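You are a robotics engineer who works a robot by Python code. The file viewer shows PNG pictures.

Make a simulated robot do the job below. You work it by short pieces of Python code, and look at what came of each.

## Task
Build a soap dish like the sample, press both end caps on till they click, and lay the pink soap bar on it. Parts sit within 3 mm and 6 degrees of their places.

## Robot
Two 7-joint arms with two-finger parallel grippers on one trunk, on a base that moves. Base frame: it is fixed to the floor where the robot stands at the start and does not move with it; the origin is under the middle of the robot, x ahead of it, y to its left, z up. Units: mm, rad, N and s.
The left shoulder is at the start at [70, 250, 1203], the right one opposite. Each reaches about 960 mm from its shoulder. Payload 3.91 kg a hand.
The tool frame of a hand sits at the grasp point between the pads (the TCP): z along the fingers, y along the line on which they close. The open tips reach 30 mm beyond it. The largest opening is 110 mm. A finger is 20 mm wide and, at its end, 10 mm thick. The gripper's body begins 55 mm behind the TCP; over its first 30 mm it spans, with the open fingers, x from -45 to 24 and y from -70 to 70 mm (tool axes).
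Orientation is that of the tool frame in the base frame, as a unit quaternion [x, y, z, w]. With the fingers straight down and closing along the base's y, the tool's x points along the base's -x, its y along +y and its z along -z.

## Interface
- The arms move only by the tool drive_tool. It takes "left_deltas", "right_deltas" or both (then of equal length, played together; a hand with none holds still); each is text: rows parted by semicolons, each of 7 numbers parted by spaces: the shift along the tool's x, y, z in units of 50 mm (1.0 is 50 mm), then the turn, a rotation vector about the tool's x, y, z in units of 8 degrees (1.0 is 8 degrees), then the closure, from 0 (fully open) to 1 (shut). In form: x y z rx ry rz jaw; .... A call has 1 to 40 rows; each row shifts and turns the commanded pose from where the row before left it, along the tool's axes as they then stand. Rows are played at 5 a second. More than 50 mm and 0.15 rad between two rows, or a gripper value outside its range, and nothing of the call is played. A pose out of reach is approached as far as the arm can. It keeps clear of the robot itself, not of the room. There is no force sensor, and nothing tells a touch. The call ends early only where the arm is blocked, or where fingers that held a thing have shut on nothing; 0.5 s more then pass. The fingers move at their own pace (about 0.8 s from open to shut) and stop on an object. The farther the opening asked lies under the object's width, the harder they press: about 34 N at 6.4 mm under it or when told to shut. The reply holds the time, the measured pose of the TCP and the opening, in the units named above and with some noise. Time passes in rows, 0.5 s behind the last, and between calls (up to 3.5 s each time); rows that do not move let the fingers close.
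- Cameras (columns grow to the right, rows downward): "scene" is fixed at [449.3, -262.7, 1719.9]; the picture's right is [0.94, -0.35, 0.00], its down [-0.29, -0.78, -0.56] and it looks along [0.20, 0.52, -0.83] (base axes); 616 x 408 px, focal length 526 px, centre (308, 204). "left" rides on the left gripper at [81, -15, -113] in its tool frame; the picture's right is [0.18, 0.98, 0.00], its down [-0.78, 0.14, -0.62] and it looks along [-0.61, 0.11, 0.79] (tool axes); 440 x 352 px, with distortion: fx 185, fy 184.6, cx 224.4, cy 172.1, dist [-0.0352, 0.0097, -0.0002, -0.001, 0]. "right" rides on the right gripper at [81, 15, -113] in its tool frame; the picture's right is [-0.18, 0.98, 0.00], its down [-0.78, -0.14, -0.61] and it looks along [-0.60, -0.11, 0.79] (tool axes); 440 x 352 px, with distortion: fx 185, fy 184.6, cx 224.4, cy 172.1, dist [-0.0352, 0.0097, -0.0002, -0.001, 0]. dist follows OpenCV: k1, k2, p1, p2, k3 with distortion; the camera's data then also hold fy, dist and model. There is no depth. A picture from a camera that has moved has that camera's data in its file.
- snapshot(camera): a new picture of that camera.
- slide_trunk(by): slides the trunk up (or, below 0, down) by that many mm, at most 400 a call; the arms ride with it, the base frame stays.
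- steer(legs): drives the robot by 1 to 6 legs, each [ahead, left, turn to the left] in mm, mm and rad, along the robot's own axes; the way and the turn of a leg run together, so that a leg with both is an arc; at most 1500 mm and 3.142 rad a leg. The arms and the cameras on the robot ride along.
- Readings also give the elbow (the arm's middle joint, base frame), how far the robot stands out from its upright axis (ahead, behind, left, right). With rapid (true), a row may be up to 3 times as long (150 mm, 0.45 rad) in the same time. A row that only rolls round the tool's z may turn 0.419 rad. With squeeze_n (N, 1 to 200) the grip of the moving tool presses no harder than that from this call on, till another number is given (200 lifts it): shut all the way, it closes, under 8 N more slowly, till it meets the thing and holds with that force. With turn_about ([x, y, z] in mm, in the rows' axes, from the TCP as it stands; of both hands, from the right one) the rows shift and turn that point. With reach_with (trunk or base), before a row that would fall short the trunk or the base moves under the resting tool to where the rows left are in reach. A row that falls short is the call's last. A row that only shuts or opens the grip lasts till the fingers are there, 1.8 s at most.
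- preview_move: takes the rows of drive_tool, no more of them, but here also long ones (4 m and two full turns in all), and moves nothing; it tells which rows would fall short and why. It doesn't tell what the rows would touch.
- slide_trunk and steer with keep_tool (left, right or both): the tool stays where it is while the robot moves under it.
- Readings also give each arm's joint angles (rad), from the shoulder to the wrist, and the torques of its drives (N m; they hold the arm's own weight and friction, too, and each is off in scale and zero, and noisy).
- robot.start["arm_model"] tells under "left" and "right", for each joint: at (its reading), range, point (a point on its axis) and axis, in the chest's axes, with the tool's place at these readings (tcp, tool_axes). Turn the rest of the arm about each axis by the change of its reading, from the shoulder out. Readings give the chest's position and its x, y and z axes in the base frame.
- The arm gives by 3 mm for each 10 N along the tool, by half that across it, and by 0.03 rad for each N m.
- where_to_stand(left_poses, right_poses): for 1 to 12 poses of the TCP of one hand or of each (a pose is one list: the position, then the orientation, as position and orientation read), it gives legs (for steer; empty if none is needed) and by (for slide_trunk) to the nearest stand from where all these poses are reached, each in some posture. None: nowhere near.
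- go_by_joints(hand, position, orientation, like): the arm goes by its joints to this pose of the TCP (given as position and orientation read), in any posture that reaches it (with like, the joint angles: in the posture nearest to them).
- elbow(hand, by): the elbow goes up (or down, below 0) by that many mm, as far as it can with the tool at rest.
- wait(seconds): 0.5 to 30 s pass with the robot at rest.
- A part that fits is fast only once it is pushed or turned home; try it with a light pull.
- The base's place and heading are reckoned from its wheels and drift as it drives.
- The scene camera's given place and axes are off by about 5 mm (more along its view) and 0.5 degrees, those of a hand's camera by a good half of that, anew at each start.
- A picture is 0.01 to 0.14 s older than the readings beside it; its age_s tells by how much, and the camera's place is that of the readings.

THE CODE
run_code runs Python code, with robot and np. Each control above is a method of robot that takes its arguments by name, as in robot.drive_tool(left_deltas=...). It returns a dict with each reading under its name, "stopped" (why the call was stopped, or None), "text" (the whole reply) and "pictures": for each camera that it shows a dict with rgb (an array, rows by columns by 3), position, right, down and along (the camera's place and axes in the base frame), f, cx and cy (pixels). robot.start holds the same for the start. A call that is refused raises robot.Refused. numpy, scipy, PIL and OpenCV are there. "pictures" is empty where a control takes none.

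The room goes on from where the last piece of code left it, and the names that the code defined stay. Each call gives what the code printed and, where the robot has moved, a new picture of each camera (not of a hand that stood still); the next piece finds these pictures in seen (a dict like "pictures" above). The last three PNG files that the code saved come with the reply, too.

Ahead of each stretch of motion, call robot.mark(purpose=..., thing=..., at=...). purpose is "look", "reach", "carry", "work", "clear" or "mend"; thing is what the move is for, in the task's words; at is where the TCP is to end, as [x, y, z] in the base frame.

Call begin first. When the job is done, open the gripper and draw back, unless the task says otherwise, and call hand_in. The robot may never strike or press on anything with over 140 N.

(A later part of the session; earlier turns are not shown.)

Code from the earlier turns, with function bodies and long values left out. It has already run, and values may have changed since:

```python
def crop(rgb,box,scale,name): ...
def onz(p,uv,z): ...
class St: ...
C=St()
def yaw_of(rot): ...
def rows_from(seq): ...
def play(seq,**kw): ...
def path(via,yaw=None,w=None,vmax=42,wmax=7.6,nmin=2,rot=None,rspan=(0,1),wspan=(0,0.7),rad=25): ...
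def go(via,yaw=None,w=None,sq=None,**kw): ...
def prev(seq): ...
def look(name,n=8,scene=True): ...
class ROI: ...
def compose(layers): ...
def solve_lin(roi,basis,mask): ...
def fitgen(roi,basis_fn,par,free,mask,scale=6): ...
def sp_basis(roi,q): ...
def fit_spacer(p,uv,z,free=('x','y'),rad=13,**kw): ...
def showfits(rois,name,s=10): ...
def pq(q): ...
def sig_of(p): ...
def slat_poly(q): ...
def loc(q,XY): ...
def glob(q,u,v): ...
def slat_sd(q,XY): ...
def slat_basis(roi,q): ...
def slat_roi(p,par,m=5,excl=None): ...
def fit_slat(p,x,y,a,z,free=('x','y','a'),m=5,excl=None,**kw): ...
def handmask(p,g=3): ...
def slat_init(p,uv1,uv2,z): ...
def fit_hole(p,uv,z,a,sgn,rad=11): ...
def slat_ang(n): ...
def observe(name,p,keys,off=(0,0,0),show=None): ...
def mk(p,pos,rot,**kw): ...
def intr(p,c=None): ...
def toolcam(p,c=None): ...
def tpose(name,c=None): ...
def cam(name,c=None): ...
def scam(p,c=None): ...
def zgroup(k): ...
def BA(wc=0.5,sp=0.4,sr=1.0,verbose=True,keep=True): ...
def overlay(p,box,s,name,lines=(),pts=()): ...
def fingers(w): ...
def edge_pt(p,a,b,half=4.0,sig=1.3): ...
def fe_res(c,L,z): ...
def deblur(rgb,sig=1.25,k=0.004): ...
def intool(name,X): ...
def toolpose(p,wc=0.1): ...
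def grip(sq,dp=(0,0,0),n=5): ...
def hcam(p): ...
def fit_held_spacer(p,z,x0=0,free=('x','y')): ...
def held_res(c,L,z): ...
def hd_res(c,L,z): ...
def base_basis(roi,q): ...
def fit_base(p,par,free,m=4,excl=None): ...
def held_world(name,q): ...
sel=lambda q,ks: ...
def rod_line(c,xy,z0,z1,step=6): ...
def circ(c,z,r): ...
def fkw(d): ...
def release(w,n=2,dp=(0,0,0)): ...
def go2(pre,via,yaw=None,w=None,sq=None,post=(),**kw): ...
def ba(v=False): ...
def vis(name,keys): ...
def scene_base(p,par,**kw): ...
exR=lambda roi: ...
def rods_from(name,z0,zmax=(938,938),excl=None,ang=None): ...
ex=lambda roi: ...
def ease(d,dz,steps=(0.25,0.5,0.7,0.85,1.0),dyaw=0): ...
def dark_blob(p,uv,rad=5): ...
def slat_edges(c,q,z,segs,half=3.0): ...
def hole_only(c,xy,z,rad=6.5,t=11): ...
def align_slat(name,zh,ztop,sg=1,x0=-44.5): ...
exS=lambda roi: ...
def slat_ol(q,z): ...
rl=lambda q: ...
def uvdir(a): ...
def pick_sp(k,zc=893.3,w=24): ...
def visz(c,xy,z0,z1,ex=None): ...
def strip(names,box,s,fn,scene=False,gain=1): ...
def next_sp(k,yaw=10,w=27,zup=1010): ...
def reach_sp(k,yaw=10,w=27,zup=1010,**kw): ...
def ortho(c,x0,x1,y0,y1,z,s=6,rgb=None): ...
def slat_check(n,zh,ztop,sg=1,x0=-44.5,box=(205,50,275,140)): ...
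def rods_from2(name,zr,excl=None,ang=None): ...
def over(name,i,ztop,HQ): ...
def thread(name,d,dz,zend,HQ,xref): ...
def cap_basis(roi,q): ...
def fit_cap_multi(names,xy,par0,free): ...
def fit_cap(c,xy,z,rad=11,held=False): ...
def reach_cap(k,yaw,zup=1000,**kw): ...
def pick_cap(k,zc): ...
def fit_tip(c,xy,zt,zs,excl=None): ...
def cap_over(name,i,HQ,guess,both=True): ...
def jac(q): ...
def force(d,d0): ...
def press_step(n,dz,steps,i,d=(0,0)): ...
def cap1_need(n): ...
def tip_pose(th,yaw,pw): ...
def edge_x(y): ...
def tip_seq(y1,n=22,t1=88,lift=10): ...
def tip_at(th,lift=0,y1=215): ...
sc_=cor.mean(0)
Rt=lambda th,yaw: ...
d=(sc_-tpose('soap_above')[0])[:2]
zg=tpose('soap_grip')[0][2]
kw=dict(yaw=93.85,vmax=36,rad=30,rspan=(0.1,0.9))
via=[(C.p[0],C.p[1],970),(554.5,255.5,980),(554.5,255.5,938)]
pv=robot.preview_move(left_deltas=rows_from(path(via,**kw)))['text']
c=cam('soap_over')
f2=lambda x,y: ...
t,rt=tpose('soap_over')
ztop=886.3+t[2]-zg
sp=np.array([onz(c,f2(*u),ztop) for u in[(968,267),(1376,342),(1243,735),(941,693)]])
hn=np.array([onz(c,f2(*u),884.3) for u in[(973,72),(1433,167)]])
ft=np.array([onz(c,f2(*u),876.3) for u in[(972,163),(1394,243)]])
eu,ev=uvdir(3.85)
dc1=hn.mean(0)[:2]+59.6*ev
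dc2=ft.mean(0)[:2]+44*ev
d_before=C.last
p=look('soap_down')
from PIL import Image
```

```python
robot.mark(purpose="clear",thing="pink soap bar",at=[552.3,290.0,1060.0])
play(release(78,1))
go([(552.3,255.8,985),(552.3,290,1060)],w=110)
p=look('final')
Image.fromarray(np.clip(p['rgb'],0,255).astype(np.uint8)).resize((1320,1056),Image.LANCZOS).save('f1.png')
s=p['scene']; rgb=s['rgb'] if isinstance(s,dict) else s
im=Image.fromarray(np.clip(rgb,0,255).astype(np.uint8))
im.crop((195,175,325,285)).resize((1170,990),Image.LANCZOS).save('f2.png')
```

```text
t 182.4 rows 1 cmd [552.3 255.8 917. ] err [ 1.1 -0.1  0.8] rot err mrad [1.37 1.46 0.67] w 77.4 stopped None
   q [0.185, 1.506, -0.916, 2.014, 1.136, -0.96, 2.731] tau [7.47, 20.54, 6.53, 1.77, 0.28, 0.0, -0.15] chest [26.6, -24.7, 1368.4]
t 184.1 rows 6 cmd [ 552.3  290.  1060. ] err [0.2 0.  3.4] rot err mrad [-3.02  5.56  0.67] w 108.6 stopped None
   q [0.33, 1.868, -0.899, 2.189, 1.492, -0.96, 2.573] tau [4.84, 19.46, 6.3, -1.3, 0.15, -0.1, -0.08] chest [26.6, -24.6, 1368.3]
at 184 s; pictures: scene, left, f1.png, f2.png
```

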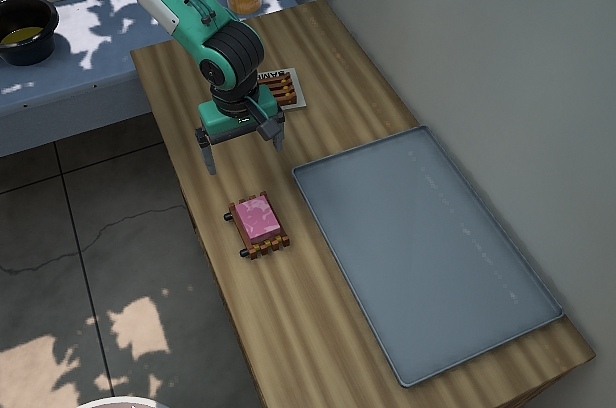

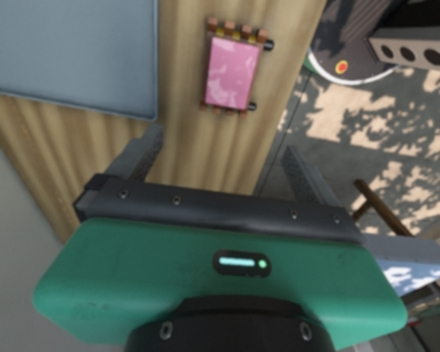

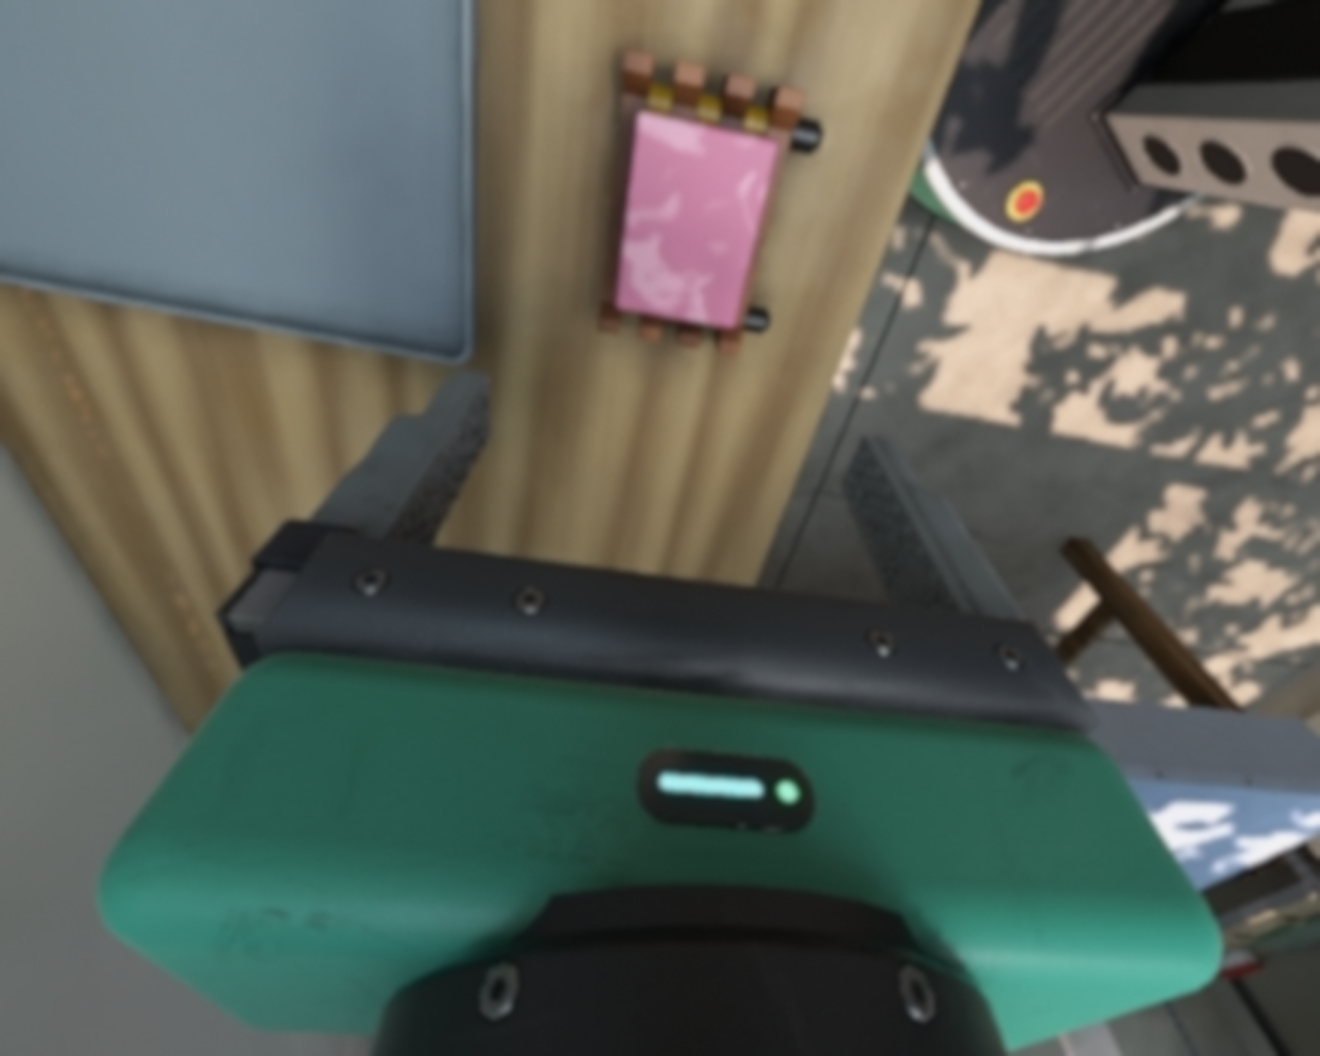

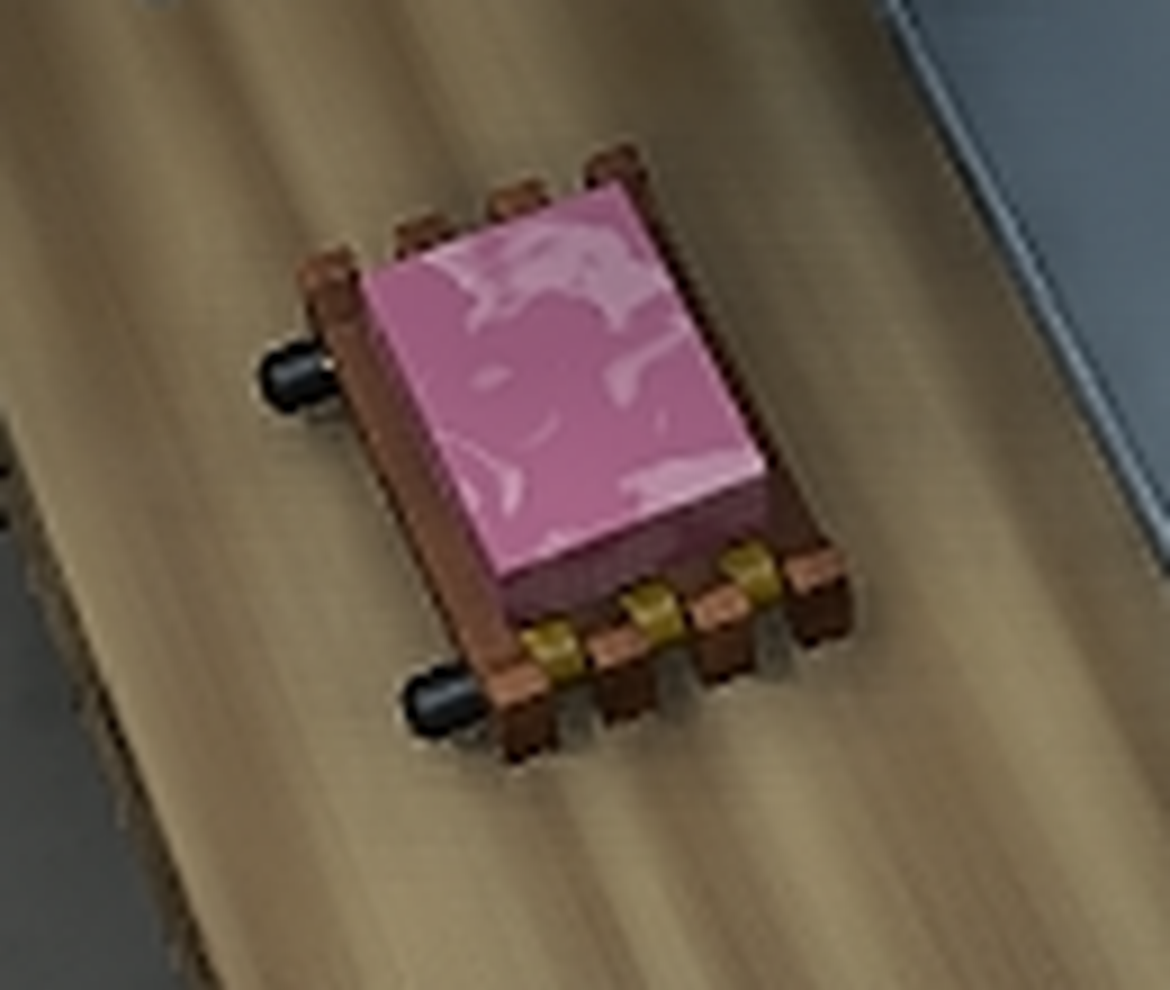

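```python
sc=scam(p['scene'])
def px(u,v): return (195+(u+0.5)/9-0.5,175+(v+0.5)/9-0.5)
soap=[onz(sc,px(*q),900.3) for q in [(360,273),(614,181),(766,468),(503,577)]]
soap=np.array(soap); print(soap.round(1),soap.mean(0).round(1))
for z in (884,886,888):
    h=np.array([onz(sc,px(*q),z) for q in [(326,270),(613,163),(818,568),(520,685)]]); print(z,h.round(1).tolist(),h.mean(0).round(1))
    print(' yaw horns',np.degrees(np.arctan2(*((h[0]+h[1]-h[2]-h[3])[[1,0]])))-90)
print('yaw soap',np.degrees(np.arctan2(*((soap[0]+soap[1]-soap[2]-soap[3])[[1,0]])))-90)
st=robot.start['pictures']['scene']['rgb']
Image.fromarray(st).resize((1232,816),Image.LANCZOS).save('s0.png')
Image.fromarray(st).crop((210,50,320,130)).resize((1210,880),Image.LANCZOS).save('s1.png')
```

```text
[[521.2 295.9 900.3]
 [578.6 299.4 900.3]
 [585.1 219.9 900.3]
 [527.  214.4 900.3]] [553.  257.4 900.3]
884 [[516.0, 310.5, 884.0], [582.4, 315.4, 884.0], [589.9, 203.0, 884.0], [524.2, 198.6, 884.0]] [553.1 256.9 884. ]
 yaw horns 3.9833682625004485
886 [[515.9, 309.1, 886.0], [582.1, 314.0, 886.0], [589.5, 201.8, 886.0], [524.0, 197.5, 886.0]] [552.9 255.6 886. ]
 yaw horns 3.9833682625004485
888 [[515.7, 307.7, 888.0], [581.8, 312.6, 888.0], [589.2, 200.7, 888.0], [523.8, 196.4, 888.0]] [552.6 254.3 888. ]
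 yaw horns 3.9833682625004485
yaw soap 4.418753193210065
at 184 s; pictures: s0.png, s1.png
```

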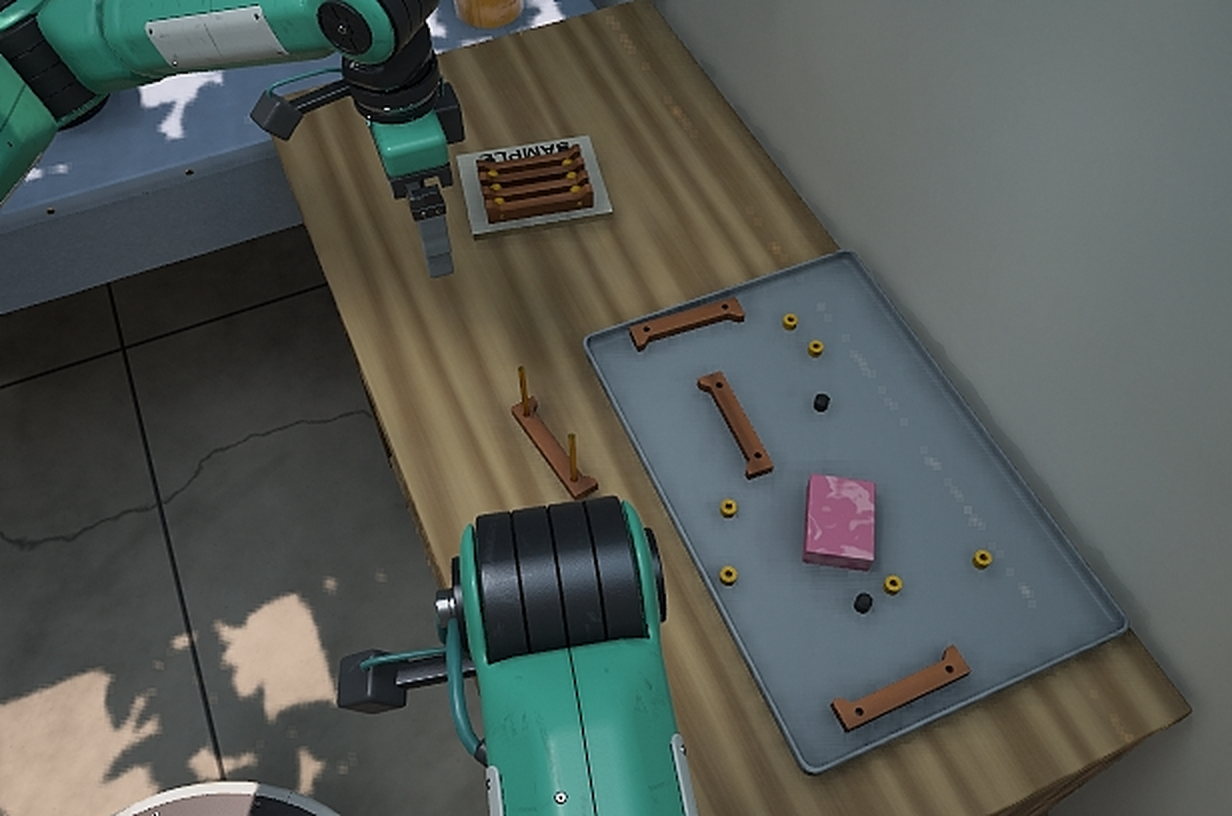

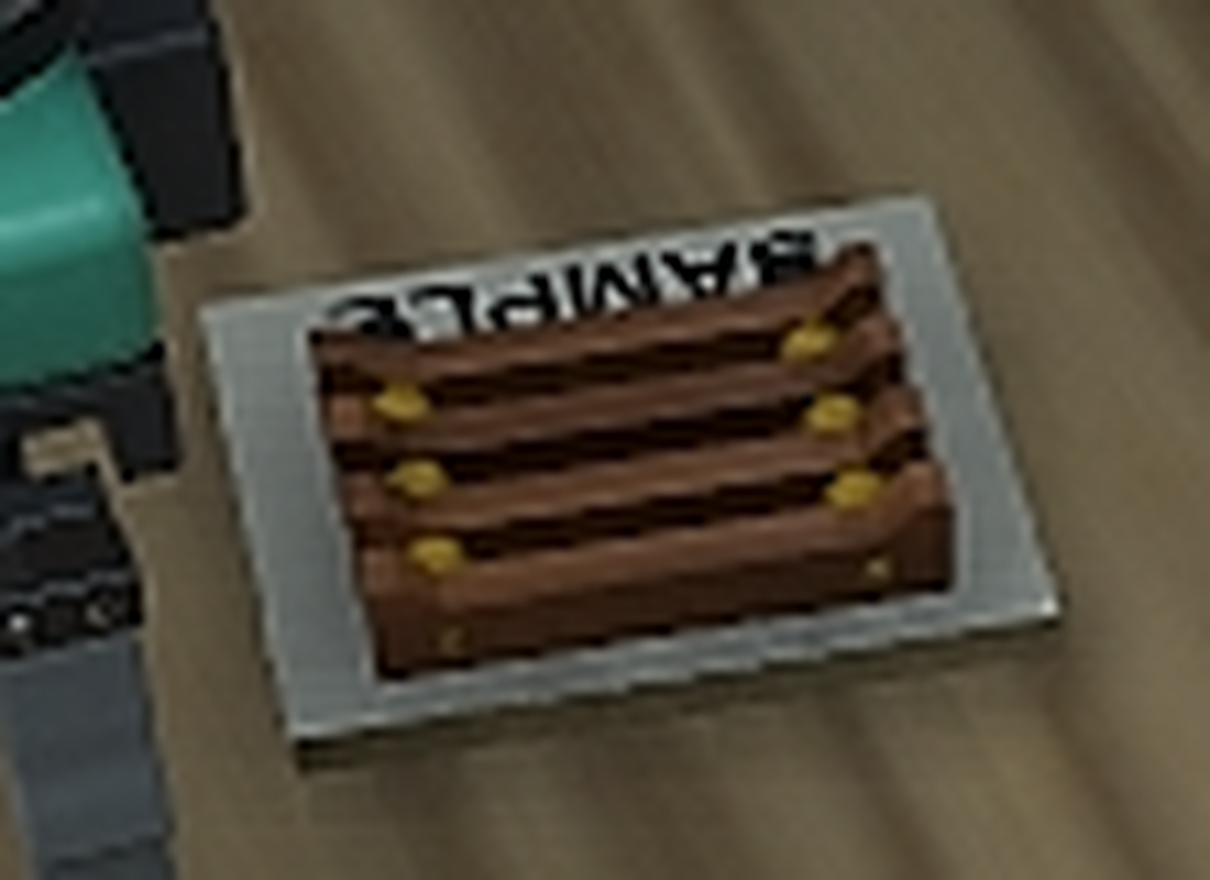

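Request:
hand_in()

```text
Handed in.
```

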